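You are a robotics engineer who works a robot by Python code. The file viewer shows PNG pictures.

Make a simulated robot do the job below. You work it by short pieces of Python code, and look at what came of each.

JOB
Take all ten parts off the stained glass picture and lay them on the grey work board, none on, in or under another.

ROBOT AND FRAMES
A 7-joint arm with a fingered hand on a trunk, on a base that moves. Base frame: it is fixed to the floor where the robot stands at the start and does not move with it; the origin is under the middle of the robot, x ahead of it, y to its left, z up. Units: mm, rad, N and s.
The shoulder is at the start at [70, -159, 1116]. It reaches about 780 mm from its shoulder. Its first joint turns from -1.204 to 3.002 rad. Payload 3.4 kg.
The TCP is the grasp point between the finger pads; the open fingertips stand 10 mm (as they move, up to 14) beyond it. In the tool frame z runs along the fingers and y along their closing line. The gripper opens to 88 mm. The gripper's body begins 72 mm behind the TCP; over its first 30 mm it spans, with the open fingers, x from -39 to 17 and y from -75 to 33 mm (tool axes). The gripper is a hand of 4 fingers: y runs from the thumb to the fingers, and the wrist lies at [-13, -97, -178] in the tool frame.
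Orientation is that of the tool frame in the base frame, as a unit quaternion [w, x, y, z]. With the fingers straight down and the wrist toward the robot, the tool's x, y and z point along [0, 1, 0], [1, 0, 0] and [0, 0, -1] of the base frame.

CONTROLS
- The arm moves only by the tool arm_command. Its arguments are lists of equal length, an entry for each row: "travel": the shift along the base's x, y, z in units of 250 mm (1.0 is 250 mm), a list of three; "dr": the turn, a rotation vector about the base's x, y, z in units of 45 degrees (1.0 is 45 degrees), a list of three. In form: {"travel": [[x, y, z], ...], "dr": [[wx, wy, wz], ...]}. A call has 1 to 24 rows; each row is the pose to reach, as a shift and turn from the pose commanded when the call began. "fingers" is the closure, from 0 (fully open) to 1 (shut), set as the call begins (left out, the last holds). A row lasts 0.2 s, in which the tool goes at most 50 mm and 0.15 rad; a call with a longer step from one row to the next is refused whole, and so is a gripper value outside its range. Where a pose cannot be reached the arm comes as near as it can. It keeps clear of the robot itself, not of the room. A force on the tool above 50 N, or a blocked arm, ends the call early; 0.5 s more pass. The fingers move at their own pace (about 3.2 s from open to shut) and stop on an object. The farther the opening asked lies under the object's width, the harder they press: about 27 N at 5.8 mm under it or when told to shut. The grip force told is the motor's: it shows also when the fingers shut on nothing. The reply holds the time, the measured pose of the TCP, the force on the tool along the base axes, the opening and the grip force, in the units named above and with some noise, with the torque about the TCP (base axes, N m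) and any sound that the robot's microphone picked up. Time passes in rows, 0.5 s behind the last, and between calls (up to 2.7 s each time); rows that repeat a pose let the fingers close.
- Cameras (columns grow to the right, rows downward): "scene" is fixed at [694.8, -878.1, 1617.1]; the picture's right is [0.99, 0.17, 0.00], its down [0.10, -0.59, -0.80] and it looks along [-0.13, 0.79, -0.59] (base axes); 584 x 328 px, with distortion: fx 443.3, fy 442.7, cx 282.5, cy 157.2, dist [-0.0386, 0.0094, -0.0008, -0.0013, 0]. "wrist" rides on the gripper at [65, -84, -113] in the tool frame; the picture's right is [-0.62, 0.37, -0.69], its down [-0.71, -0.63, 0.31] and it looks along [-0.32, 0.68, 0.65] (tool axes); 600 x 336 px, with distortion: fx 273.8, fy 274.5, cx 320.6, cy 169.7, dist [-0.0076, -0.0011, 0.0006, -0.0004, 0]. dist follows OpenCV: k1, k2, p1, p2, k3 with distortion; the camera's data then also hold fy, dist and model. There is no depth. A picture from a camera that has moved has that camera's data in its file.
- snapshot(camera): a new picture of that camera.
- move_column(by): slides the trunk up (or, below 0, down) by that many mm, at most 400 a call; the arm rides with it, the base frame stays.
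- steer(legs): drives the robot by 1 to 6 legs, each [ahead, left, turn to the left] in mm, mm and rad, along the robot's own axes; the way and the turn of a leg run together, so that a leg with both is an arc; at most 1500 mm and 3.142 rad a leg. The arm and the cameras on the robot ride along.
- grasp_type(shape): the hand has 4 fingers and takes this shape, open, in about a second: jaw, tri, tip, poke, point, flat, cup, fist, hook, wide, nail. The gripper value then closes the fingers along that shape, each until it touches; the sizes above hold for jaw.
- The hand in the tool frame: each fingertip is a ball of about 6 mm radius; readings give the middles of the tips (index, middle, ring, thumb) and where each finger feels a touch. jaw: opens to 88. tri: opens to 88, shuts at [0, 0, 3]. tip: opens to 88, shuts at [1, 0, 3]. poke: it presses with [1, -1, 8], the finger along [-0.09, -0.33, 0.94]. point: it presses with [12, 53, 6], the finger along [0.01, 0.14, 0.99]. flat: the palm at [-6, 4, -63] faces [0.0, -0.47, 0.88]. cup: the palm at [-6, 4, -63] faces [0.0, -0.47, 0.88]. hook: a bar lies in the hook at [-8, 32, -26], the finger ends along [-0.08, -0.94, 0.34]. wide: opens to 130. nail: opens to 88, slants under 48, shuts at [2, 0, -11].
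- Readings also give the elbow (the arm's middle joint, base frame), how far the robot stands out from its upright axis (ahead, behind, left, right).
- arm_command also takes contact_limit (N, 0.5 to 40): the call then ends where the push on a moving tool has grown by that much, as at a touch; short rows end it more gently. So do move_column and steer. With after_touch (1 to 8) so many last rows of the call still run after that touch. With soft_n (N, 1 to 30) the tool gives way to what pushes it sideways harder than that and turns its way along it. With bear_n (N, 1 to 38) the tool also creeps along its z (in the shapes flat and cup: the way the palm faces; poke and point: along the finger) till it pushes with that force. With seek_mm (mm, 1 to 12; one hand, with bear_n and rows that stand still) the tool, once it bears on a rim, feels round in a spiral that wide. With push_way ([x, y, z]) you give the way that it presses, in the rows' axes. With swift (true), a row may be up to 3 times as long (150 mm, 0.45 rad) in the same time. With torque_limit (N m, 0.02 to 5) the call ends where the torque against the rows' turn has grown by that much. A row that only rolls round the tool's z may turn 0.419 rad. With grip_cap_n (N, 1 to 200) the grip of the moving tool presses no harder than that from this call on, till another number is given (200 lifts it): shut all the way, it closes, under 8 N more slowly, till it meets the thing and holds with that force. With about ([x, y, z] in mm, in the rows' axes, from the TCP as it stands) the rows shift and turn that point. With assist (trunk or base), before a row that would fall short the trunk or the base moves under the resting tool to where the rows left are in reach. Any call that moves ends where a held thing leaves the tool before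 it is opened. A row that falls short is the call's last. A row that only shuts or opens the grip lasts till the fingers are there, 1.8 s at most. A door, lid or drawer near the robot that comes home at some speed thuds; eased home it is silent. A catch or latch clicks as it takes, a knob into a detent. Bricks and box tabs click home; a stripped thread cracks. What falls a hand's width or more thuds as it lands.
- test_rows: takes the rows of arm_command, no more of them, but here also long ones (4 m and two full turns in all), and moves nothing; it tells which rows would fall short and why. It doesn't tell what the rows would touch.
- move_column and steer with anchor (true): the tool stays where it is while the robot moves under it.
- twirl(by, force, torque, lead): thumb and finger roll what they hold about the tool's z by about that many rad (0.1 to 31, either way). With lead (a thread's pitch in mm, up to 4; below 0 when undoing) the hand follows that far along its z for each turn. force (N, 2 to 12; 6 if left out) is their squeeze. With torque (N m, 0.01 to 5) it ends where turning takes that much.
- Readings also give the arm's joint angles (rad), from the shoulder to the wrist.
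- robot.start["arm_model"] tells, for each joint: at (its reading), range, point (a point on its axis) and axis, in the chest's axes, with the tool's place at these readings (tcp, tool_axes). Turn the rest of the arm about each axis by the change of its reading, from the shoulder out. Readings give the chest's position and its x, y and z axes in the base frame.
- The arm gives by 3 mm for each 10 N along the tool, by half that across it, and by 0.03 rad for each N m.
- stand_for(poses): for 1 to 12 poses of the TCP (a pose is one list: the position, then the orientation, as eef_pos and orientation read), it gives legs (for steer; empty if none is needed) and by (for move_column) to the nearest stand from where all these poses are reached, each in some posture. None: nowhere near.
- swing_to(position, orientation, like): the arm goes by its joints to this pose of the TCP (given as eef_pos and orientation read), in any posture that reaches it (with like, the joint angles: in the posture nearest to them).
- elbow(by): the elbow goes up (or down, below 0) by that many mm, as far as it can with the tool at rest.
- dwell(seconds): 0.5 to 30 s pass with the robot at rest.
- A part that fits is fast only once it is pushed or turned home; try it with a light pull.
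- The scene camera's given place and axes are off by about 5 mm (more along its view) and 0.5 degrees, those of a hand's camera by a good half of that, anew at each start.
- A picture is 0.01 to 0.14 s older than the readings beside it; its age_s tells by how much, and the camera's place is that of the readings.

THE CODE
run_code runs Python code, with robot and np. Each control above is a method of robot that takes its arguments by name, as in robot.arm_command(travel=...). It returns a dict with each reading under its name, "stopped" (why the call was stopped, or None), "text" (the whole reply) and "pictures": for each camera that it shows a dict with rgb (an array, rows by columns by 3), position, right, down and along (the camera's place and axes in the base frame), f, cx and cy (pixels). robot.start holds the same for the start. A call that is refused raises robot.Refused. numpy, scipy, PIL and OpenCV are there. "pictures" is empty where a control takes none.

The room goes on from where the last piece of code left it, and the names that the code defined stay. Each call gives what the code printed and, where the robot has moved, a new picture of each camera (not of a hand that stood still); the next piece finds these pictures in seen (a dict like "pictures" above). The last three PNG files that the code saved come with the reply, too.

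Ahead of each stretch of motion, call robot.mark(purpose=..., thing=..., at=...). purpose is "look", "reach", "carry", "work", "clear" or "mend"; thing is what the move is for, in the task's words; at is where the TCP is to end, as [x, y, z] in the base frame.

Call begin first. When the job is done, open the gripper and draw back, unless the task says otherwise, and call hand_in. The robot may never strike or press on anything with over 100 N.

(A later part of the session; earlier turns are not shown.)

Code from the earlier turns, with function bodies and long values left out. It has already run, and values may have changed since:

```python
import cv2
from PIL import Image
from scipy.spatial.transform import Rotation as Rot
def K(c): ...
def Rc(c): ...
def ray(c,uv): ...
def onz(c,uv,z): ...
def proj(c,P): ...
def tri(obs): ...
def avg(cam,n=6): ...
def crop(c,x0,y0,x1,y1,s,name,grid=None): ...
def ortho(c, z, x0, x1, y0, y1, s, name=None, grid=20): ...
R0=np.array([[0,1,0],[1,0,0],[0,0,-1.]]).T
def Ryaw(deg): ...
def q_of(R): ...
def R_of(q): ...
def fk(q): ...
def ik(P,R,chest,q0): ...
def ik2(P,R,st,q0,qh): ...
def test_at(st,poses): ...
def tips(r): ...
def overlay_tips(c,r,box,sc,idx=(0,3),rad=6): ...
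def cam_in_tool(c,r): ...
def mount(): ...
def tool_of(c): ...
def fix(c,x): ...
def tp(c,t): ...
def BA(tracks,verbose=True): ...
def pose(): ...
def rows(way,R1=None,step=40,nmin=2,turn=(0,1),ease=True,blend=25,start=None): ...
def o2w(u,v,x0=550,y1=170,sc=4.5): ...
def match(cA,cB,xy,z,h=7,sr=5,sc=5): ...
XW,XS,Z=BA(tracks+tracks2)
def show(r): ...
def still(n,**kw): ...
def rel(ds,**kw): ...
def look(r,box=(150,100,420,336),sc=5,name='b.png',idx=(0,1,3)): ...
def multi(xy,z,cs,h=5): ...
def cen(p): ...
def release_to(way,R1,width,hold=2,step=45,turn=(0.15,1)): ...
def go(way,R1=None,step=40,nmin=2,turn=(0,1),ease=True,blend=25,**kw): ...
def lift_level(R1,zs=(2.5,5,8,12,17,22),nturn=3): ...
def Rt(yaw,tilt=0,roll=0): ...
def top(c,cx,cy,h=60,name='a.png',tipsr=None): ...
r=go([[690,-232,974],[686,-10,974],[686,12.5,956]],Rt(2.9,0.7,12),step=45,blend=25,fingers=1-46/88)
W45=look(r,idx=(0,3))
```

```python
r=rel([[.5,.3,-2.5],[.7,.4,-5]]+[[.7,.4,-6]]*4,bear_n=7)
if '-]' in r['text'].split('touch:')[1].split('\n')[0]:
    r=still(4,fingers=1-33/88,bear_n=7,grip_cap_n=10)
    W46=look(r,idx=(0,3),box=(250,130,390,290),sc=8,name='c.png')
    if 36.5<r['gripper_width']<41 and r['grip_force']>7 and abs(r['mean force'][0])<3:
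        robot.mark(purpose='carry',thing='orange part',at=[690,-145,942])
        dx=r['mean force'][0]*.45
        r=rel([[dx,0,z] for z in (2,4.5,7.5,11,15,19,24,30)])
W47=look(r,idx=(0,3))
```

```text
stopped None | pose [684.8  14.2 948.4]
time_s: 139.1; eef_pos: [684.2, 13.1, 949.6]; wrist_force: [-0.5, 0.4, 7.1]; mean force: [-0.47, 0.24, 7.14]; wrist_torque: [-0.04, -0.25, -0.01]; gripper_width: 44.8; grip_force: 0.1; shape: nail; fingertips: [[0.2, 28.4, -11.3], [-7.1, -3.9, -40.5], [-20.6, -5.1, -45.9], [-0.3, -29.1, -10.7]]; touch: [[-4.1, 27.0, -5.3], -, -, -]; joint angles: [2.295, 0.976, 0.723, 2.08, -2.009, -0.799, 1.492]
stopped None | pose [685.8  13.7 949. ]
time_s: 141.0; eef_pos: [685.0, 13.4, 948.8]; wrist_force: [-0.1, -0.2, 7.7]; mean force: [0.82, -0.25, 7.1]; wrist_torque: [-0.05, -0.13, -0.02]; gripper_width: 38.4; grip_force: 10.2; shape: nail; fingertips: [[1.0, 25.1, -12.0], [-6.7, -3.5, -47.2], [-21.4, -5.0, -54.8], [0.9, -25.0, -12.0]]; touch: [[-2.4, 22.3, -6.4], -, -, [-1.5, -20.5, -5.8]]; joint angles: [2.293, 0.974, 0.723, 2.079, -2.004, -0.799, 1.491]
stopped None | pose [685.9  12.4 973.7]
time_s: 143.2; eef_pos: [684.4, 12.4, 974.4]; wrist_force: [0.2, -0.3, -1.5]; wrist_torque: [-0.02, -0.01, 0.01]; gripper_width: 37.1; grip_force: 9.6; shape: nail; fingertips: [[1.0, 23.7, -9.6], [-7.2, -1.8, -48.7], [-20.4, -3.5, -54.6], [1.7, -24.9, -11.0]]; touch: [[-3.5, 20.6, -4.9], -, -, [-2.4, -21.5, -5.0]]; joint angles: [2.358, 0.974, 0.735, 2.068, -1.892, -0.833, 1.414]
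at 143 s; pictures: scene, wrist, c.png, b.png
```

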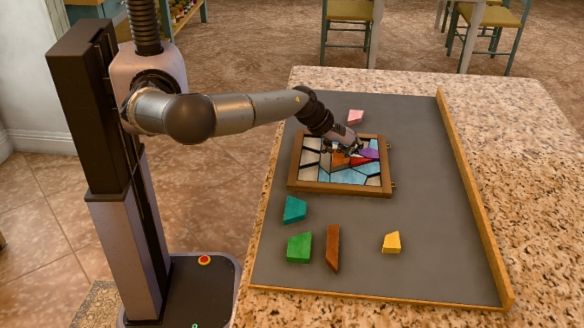

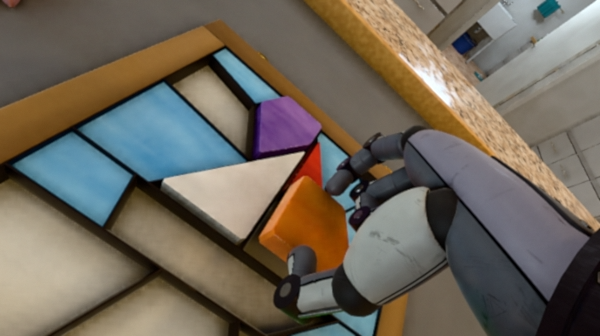

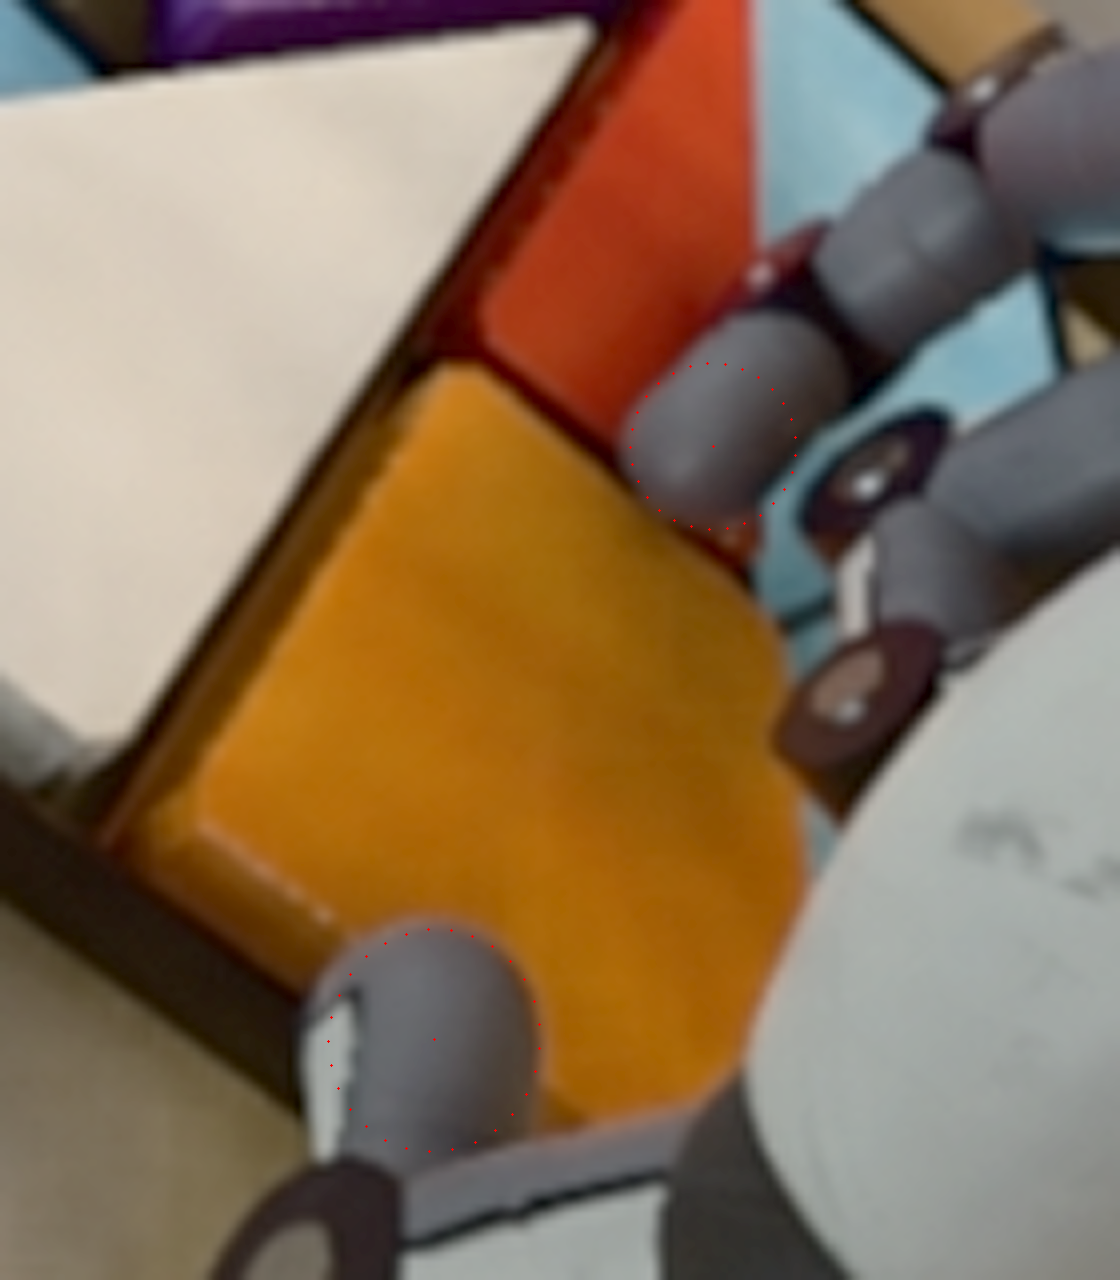

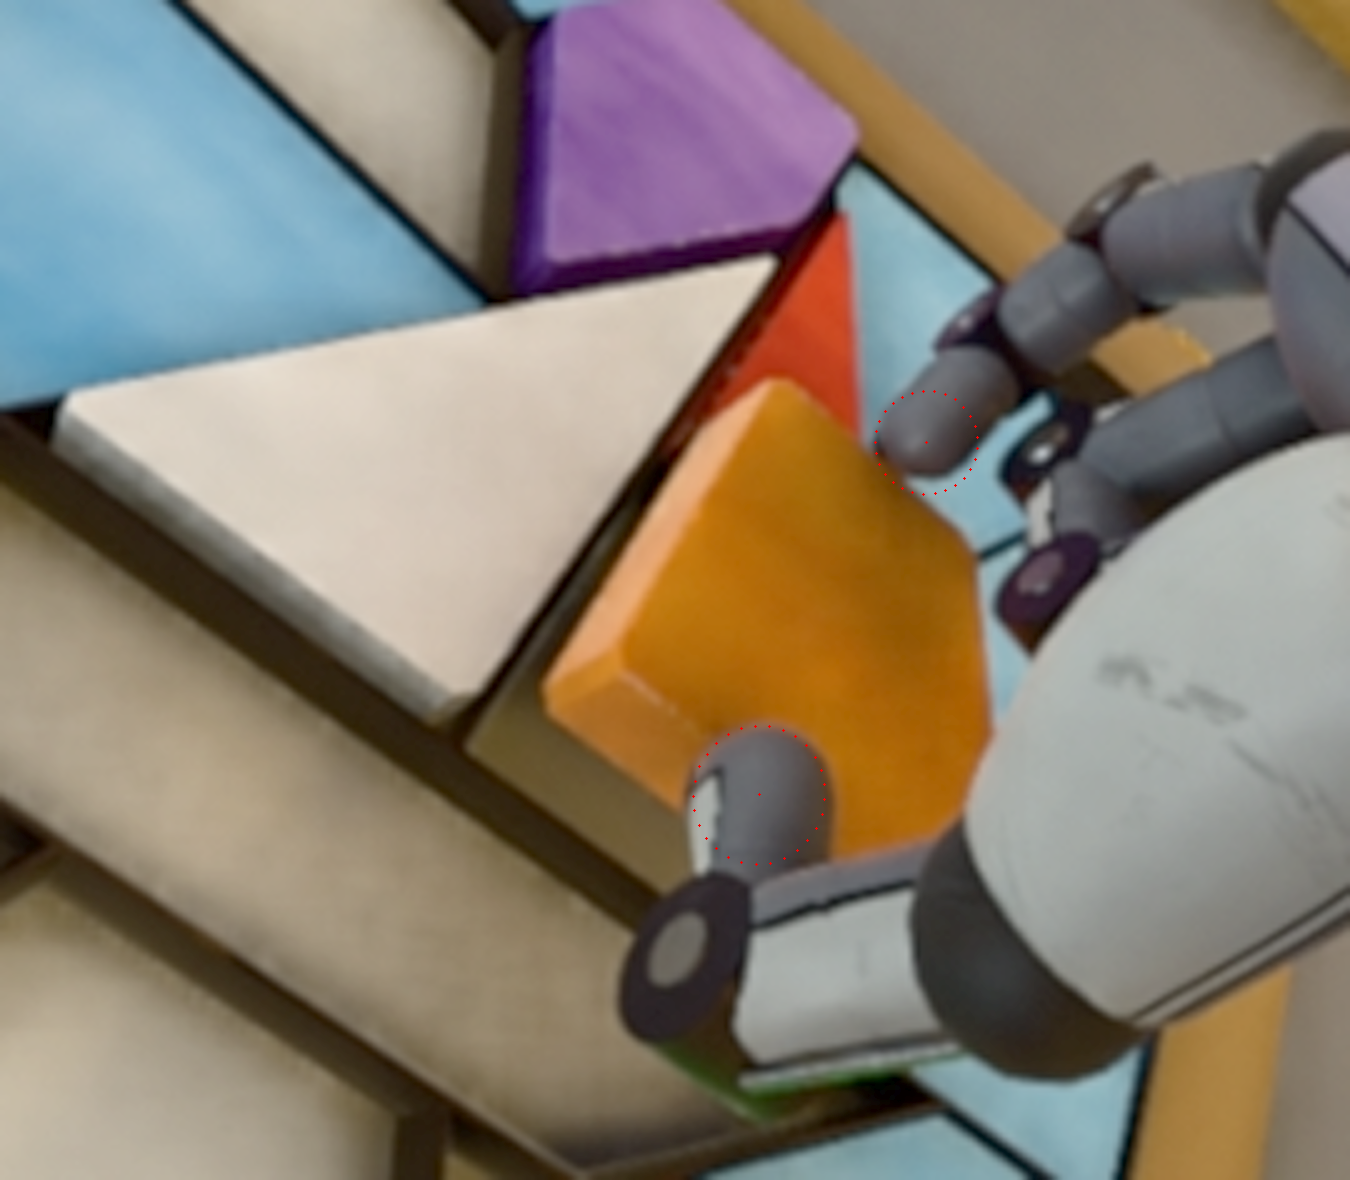

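```python
robot.mark(purpose='carry',thing='orange part',at=[680,-138,942])
r=go([[682,-128,975],[680,-138,951]],None,step=28,blend=18)
assert r['stopped'] is None
r=rel([[0,0,-z] for z in (3,5.5,7.5,9,10.5)],contact_limit=2)
W48=look(r,idx=(0,3))
```

```text
stopped None | pose [ 679.9 -135.9  952.1]
time_s: 145.5; eef_pos: [680.2, -137.3, 952.9]; wrist_force: [-0.3, -1.0, -1.6]; wrist_torque: [0.03, -0.05, -0.02]; gripper_width: 37.1; grip_force: 10.1; shape: nail; fingertips: [[1.2, 23.6, -10.8], [-7.2, -1.8, -48.7], [-20.4, -3.5, -54.6], [1.7, -24.9, -11.0]]; touch: [[-2.6, 20.7, -5.4], -, -, [-2.7, -20.8, -5.1]]; joint angles: [2.592, 1.548, 0.557, 2.039, -1.84, -0.939, 0.792]
stopped stopped in row 5: the force on the tool changed by as much as was asked; the commanded pose now lies on the row's line, as far along as the tool got | pose [ 680.8 -136.8  942. ]
time_s: 147.5; eef_pos: [679.3, -137.6, 942.6]; wrist_force: [0.5, -0.4, 0.0]; wrist_torque: [0.02, 0.03, -0.03]; gripper_width: 37.1; grip_force: 8.9; shape: nail; fingertips: [[1.2, 23.6, -10.8], [-7.2, -1.8, -48.7], [-20.4, -3.5, -54.6], [1.7, -24.9, -11.0]]; touch: [[-3.5, 21.2, -5.1], -, -, [-1.7, -21.2, -4.8]]; joint angles: [2.574, 1.548, 0.541, 2.039, -1.861, -0.911, 0.805]; stopped in row 5: the force on the tool changed by as much as was asked; the commanded pose now lies on the row's line, as far along as the tool got
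at 148 s; pictures: scene, wrist, b.png
```

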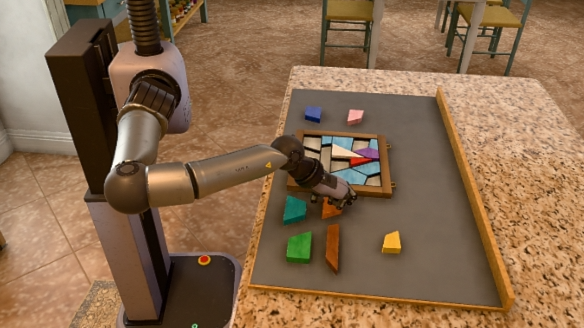

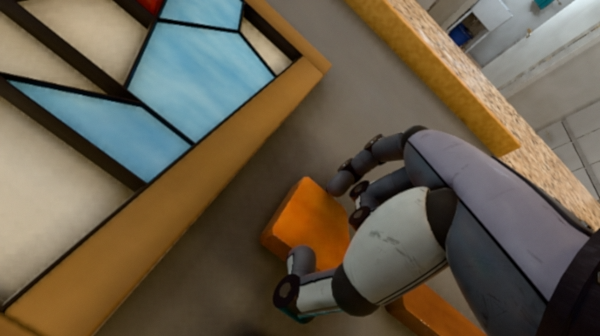

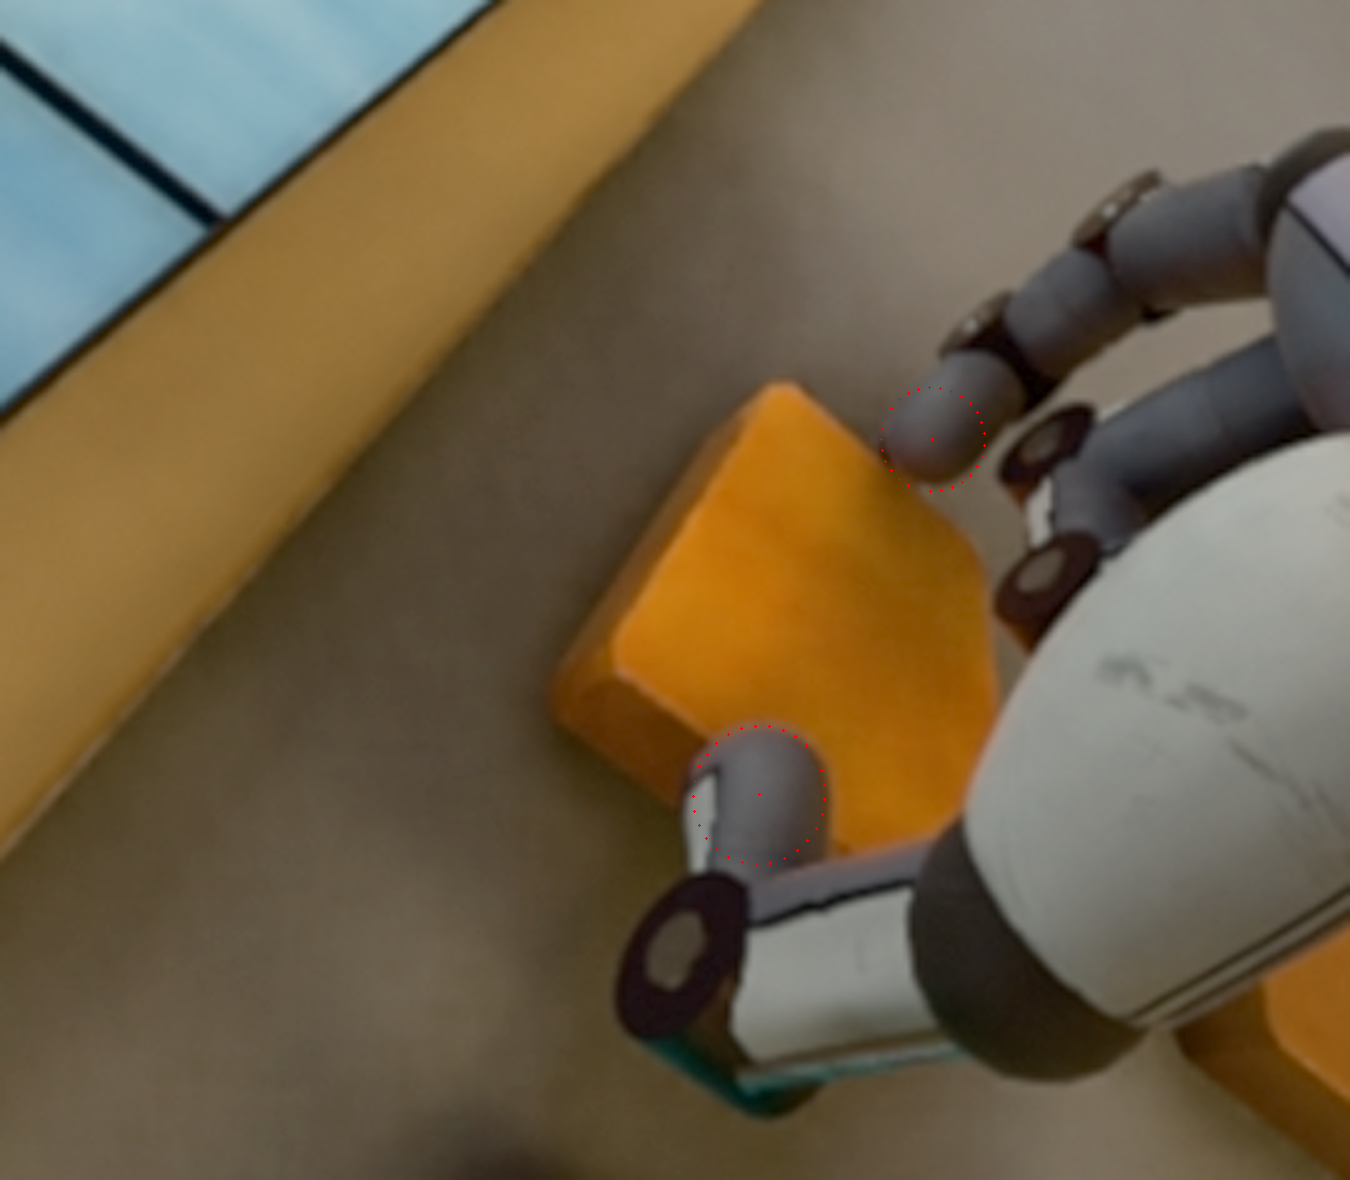

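```python
robot.mark(purpose='clear',thing='orange part',at=[680,-137,954])
r=rel([[0,0,0],[0,0,0],[0,0,4],[0,0,12]],fingers=1-44/88)
robot.mark(purpose='reach',thing='white part',at=[690,51,947])
r=go([[682,-120,975],[690,35,975],[690,51,957]],Rt(77.3,0,3),step=35,blend=25,turn=(.1,1))
W49=look(r,idx=(0,3))
top(W49,700,50,55,tipsr=r)
```

```text
stopped None | pose [ 680.  -136.7  953.9]
time_s: 149.6; eef_pos: [679.8, -136.7, 953.7]; wrist_force: [0.2, 0.4, 0.1]; wrist_torque: [0.02, 0.01, -0.03]; gripper_width: 43.1; grip_force: 0.1; shape: nail; fingertips: [[0.4, 27.7, -9.8], [-7.2, -2.9, -40.4], [-20.9, -5.8, -46.8], [0.7, -29.0, -10.9]]; joint angles: [2.594, 1.546, 0.559, 2.037, -1.834, -0.941, 0.792]
stopped None | pose [686.7  51.6 956. ]
time_s: 152.3; eef_pos: [689.6, 49.6, 957.8]; wrist_force: [-0.4, 0.0, 0.0]; wrist_torque: [-0.02, 0.0, 0.02]; gripper_width: 43.1; grip_force: 0.1; shape: nail; fingertips: [[0.4, 27.7, -9.8], [-7.2, -2.9, -40.4], [-20.9, -5.8, -46.8], [0.7, -29.0, -10.9]]; joint angles: [2.023, 0.867, 0.997, 1.602, -0.812, -0.85, -0.742]
[692.4  78.2 966.6] [680.9  24.  967.1] [695.   74.5 961.1] [689.7  77.7 960.4] [684.4  27.5 959.6]
at 152 s; pictures: scene, wrist, b.png, a.png
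```

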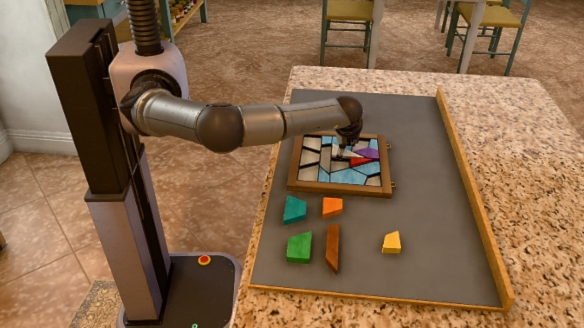

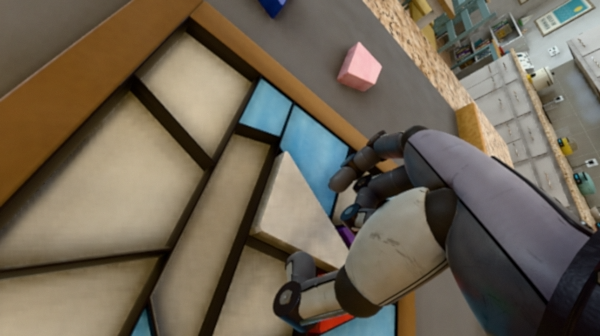

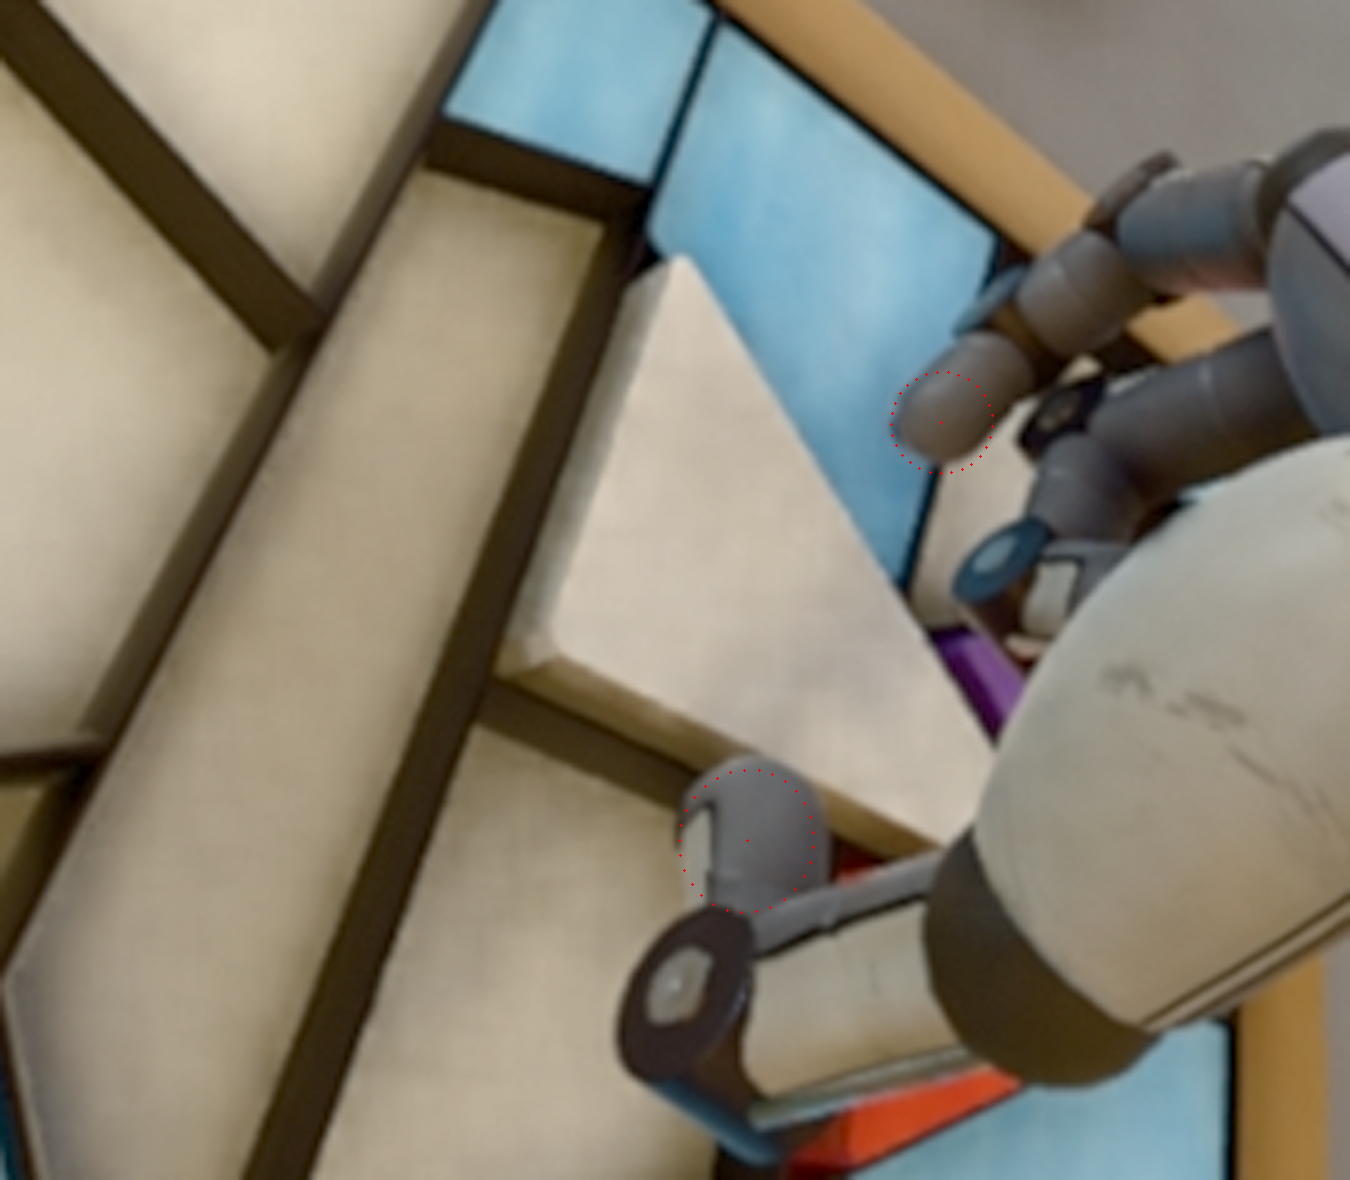

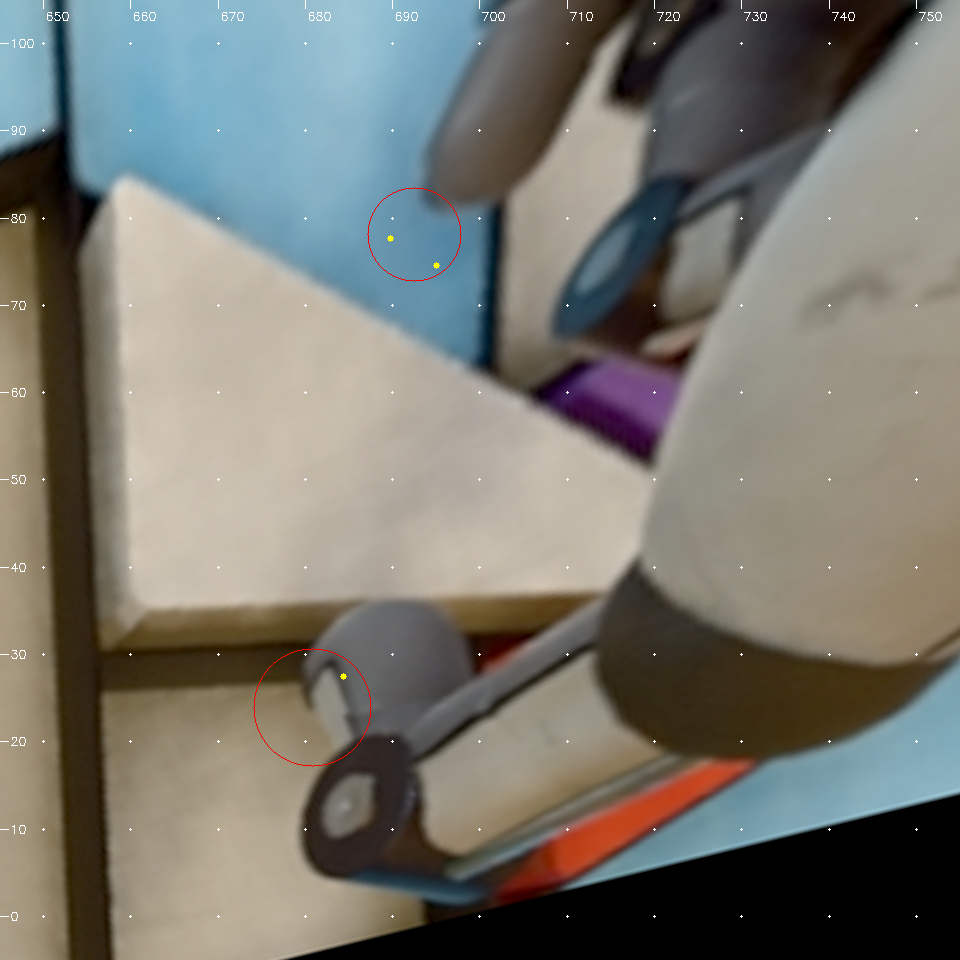

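```python
r=rel([[0,.5,-3],[0,1,-7],[0,1,-10]])
r=still(4,fingers=1-20/88,bear_n=4,grip_cap_n=9)
W50=look(r,idx=(0,3))
top(W50,700,50,55,tipsr=r)
```

```text
stopped None | pose [688.   54.  946.8]
time_s: 153.2; eef_pos: [687.6, 50.9, 946.2]; wrist_force: [-0.8, 0.8, -0.9]; wrist_torque: [0.03, 0.04, -0.03]; gripper_width: 43.1; grip_force: 0.0; shape: nail; fingertips: [[0.4, 27.7, -9.8], [-7.2, -2.9, -40.4], [-20.9, -5.8, -46.8], [0.7, -29.0, -10.9]]; joint angles: [2.004, 0.86, 0.99, 1.602, -0.815, -0.826, -0.749]
stopped None | pose [689.2  51.5 947.1]
time_s: 155.4; eef_pos: [687.9, 50.5, 946.7]; wrist_force: [1.3, -1.0, 3.5]; mean force: [0.99, -0.84, 4.4]; wrist_torque: [-0.02, 0.02, -0.03]; gripper_width: 29.0; grip_force: 8.7; shape: nail; fingertips: [[0.9, 19.0, -10.5], [-7.0, -1.3, -49.1], [-21.0, -4.0, -53.9], [0.8, -22.2, -10.9]]; touch: [[2.3, 17.7, -5.4], -, -, [4.6, -17.9, -5.8]]; joint angles: [2.002, 0.862, 0.99, 1.6, -0.813, -0.826, -0.752]
[693.4  71.2 957.7] [684.8  30.8 958.2] [696.   67.6 952.3] [690.7  70.7 951.6] [688.4  34.4 950.8]
at 155 s; pictures: scene, wrist, b.png, a.png
```

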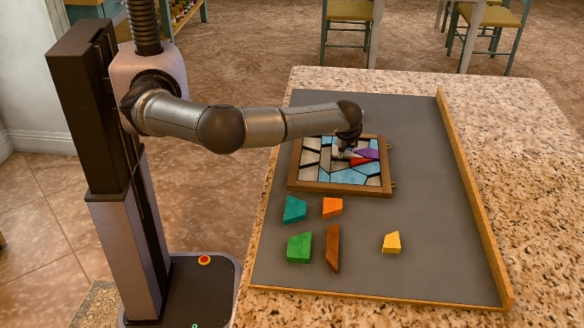

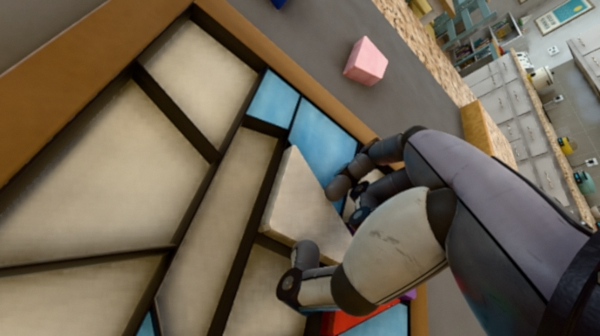

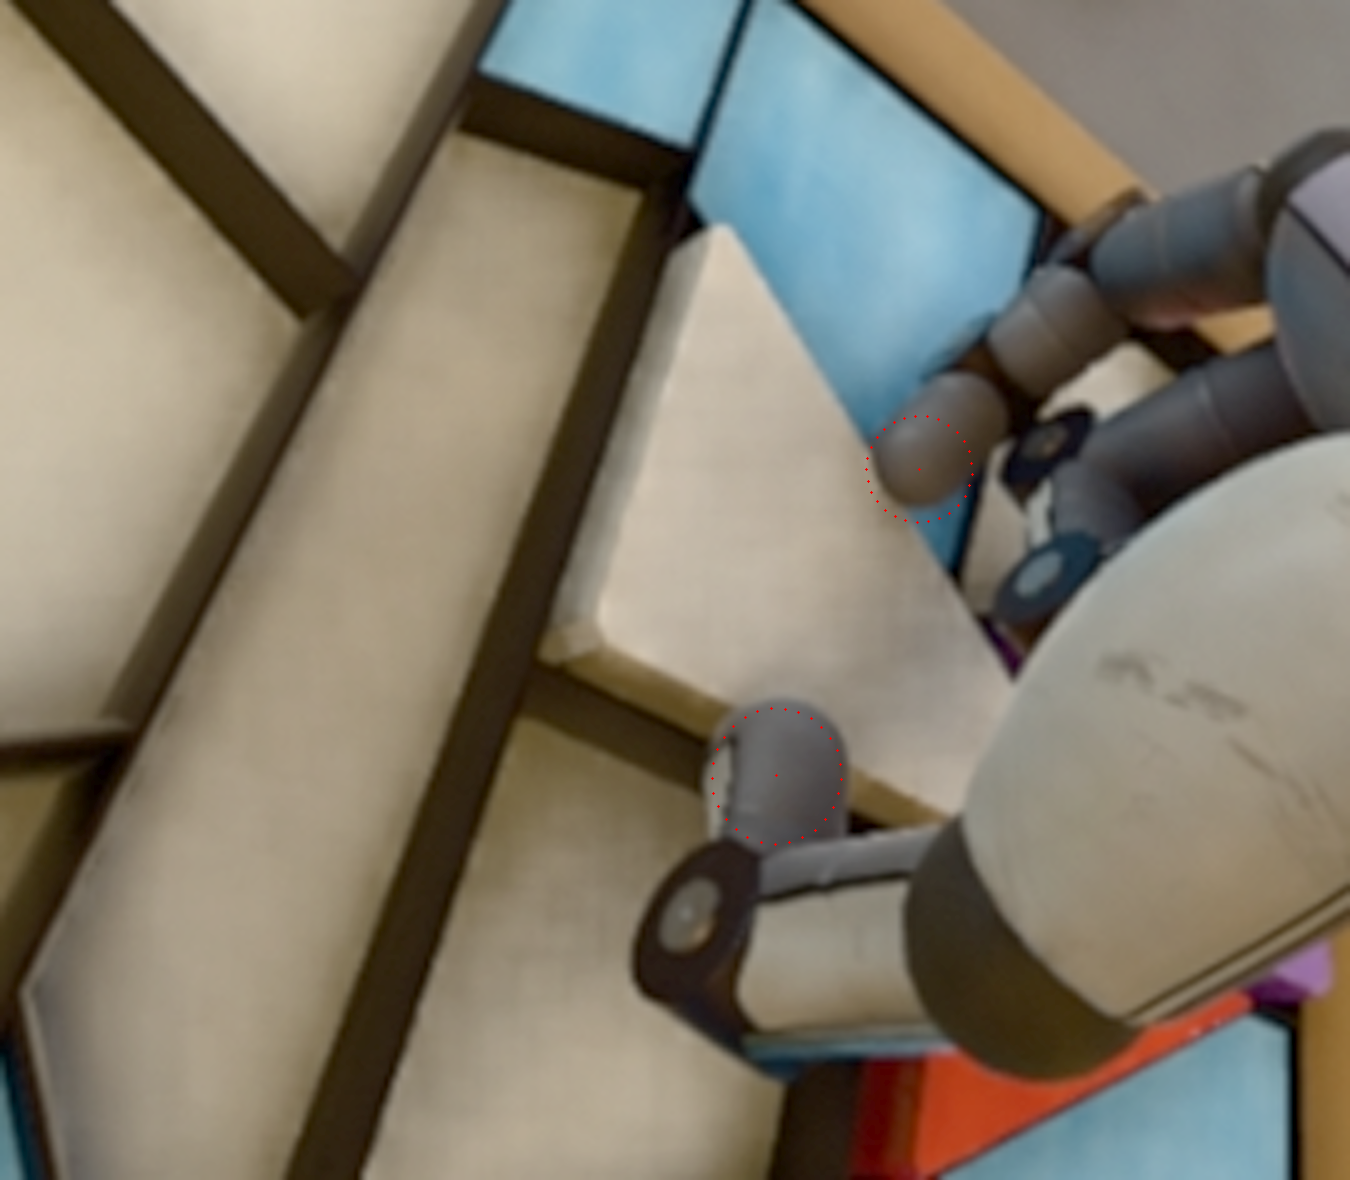

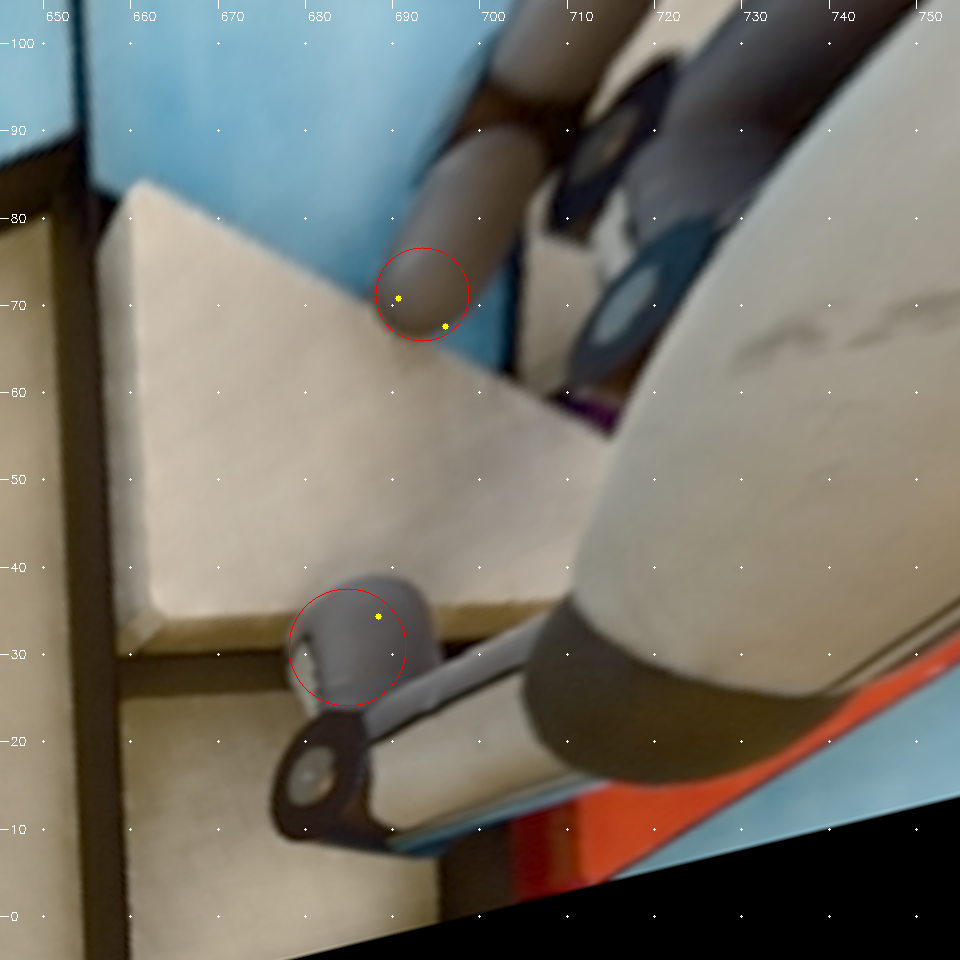

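```python
r=rel([[0,0,1],[1.8,-.6,2],[3.7,-1.2,2]],fingers=1-35/88)
r=still(3,fingers=1-20/88,bear_n=4,grip_cap_n=9)
W50=look(r,idx=(0,3))
top(W50,700,50,55,tipsr=r)
```

```text
stopped None | pose [693.2  51.5 946.7]
time_s: 156.6; eef_pos: [693.4, 50.5, 947.6]; wrist_force: [-0.1, -0.3, -0.7]; wrist_torque: [0.0, 0.0, -0.05]; gripper_width: 35.8; grip_force: 0.0; shape: nail; fingertips: [[1.1, 23.8, -9.9], [-7.1, -3.5, -42.9], [-21.5, -5.5, -49.2], [0.4, -25.4, -11.9]]; joint angles: [1.995, 0.853, 0.995, 1.576, -0.803, -0.836, -0.766]
stopped None | pose [693.4  51.8 946.2]
time_s: 158.4; eef_pos: [693.6, 50.3, 947.1]; wrist_force: [2.1, -1.4, 4.1]; mean force: [1.05, -0.99, 4.68]; wrist_torque: [-0.02, 0.04, 0.01]; gripper_width: 26.4; grip_force: 9.0; shape: nail; fingertips: [[1.6, 19.2, -11.3], [-6.4, -2.9, -48.1], [-21.0, -6.0, -53.0], [0.9, -19.9, -11.7]]; touch: [[3.8, 14.9, -5.7], -, -, [5.6, -17.0, -6.2]]; joint angles: [1.993, 0.853, 0.995, 1.574, -0.803, -0.836, -0.77]
[697.3  70.2 956.8] [689.4  32.3 957.3] [699.9  66.6 951.3] [694.6  69.7 950.6] [692.9  35.9 949.9]
at 158 s; pictures: scene, wrist, b.png, a.png
```

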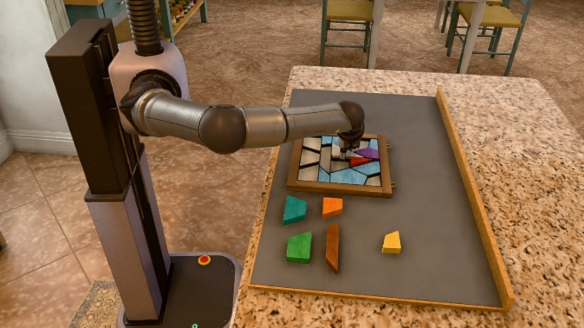

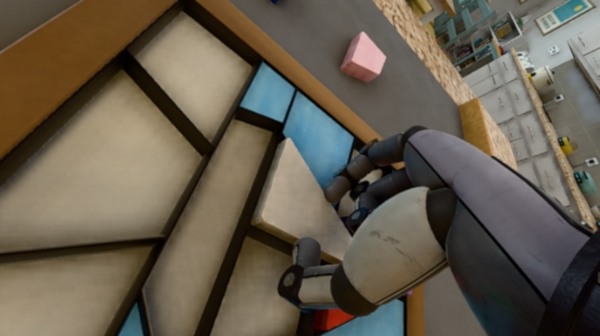

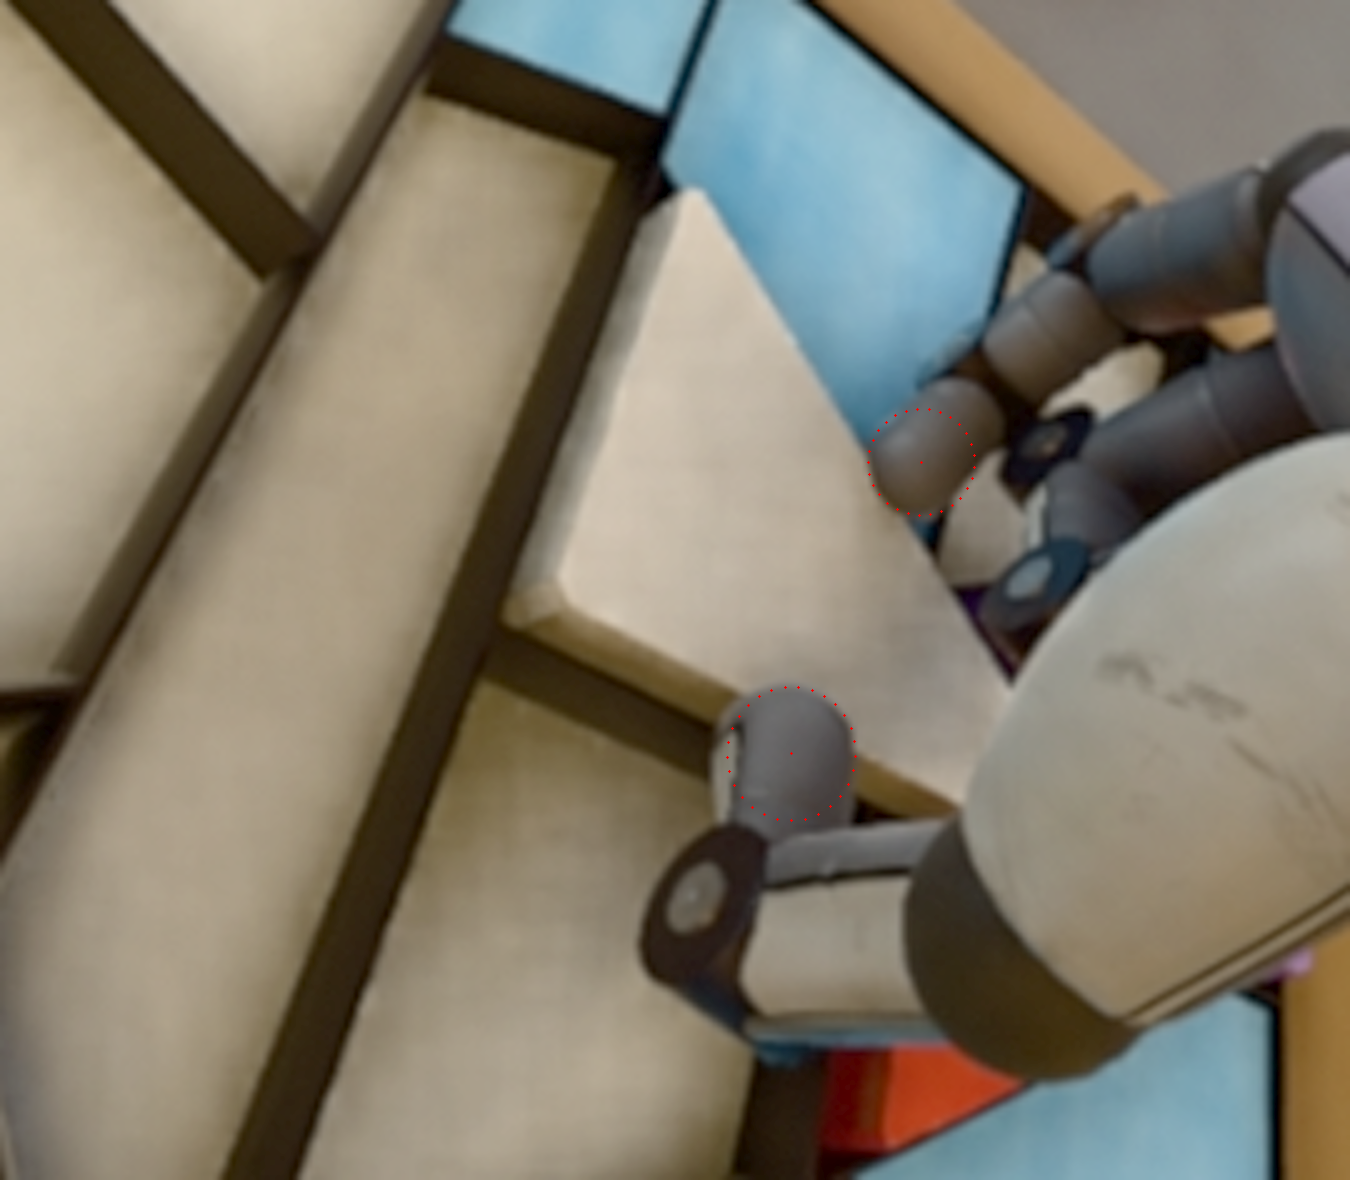

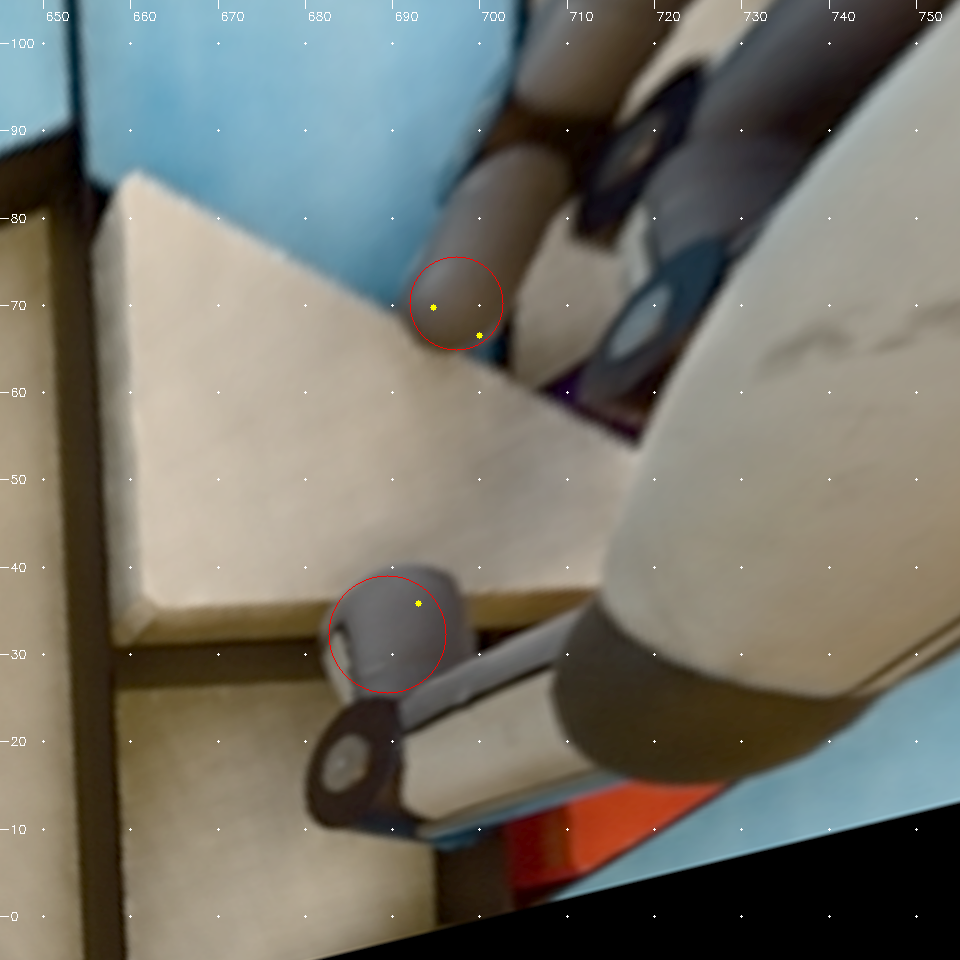

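```python
robot.mark(purpose='carry',thing='white part',at=[775,-145,941])
r=rel([[.4,-.4,z] for z in (2,4.5,7.5,11,15,19,24,30)])
W51=look(r,idx=(0,3))
```

```text
stopped stopped in row 8: the held thing left the tool; the commanded pose is now the measured one | pose [693.   52.1 970.9]
time_s: 160.4; eef_pos: [694.0, 50.0, 971.4]; wrist_force: [-0.6, -0.5, 0.2]; wrist_torque: [0.0, -0.02, -0.02]; gripper_width: 19.6; grip_force: 0.1; shape: nail; fingertips: [[2.2, 15.6, -9.0], [-7.1, -3.0, -40.1], [-21.1, -5.5, -46.4], [1.5, -17.0, -11.0]]; joint angles: [2.044, 0.852, 1.0, 1.567, -0.787, -0.883, -0.75]; stopped in row 8: the held thing left the tool; the commanded pose is now the measured one
at 160 s; pictures: scene, wrist, b.png
```

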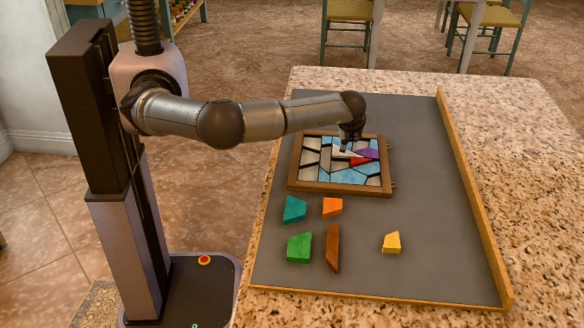

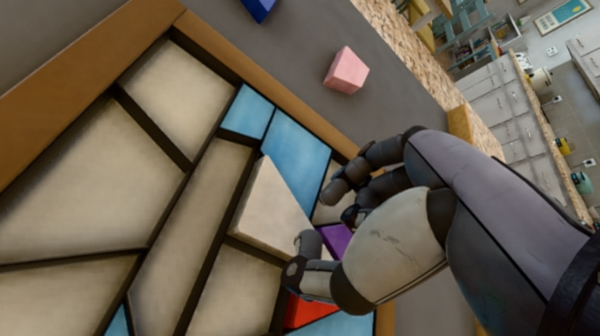

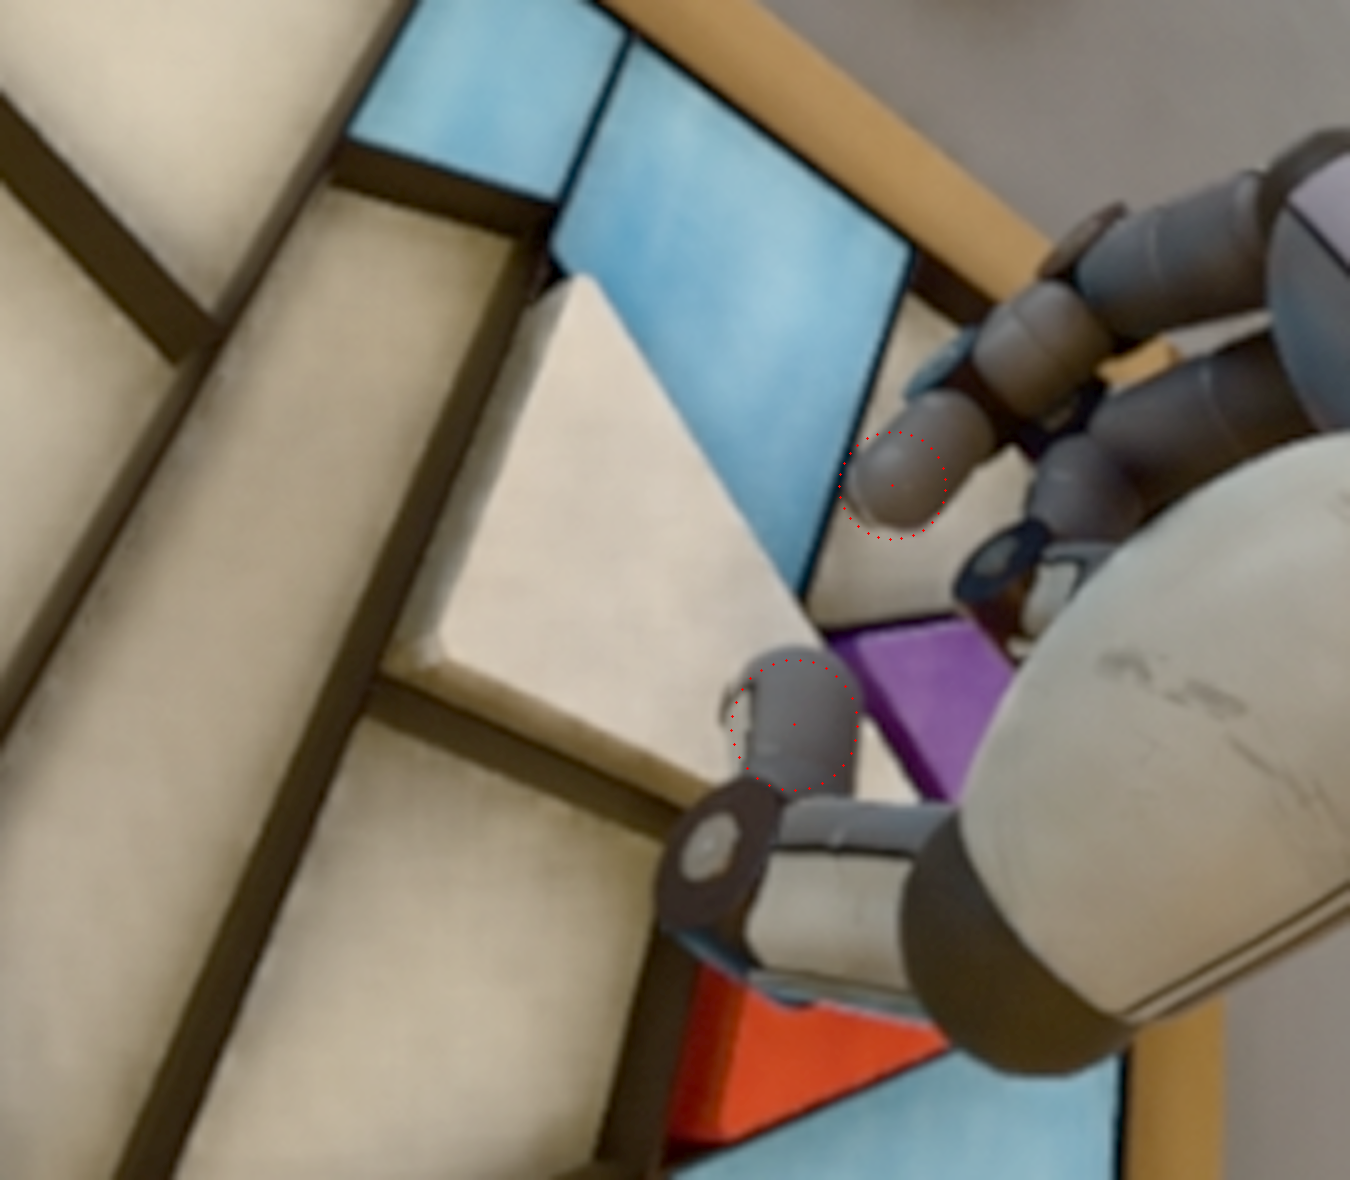

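```python
robot.mark(purpose='mend',thing='white part',at=[691,51,958])
r=robot.grasp_type(shape='tip');show(r)
r=go([[691,52,966]],Rt(77.3,1.5,0),step=10,nmin=8,fingers=1-41/88,ease=False)
W52=look(r,idx=(0,3))
def top2(c,cx,cy,h,r,name='a.png',idx=(0,3)):
    sc=480/h
    im=ortho(fix(c,XW),955,cx-h,cx+h,cy-h,cy+h,sc,None,10)
    im=np.clip(255*(im/255.)**0.7,0,255).astype(np.uint8)
    for i in idx:
        p=tp(c,r['fingertips'][i]);print(p.round(1),end=' ');cv2.circle(im,(int((p[0]-cx+h)*sc),int((cy+h-p[1])*sc)),int((6.8 if i==3 else 5.4)*sc),(255,0,0),1)
    Image.fromarray(im).save(name);print(Rot.from_matrix(tool_of(c)[1]@R0.T).as_euler('ZYX',degrees=True).round(1))
top2(W52,700,50,55,r)
```

```text
stopped None | pose [692.7  51.9 971.1]
time_s: 161.3; eef_pos: [693.6, 49.8, 971.6]; wrist_force: [0.9, -0.7, 0.4]; wrist_torque: [0.03, 0.0, -0.02]; gripper_width: 80.0; grip_force: 0.1; shape: tip; fingertips: [[0.7, 48.4, 2.6], [-7.1, -3.0, -40.1], [-21.2, -4.4, -46.9], [1.6, -47.8, 3.0]]; joint angles: [2.046, 0.853, 1.0, 1.571, -0.787, -0.883, -0.749]
stopped None | pose [691.3  50.7 966.2]
time_s: 163.5; eef_pos: [692.6, 49.7, 966.0]; wrist_force: [-0.9, -0.2, 0.5]; wrist_torque: [-0.01, -0.03, 0.0]; gripper_width: 41.0; grip_force: 0.0; shape: tip; fingertips: [[-0.1, 26.0, 2.6], [-7.1, -3.0, -40.1], [-21.2, -4.4, -46.9], [0.0, -26.5, 2.7]]; joint angles: [2.054, 0.881, 0.983, 1.628, -0.827, -0.813, -0.747]
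[697.1  76.1 964.3] [685.6  24.9 962.7] [77.5 -1.6  0.3]
at 164 s; pictures: scene, wrist, b.png, a.png
```

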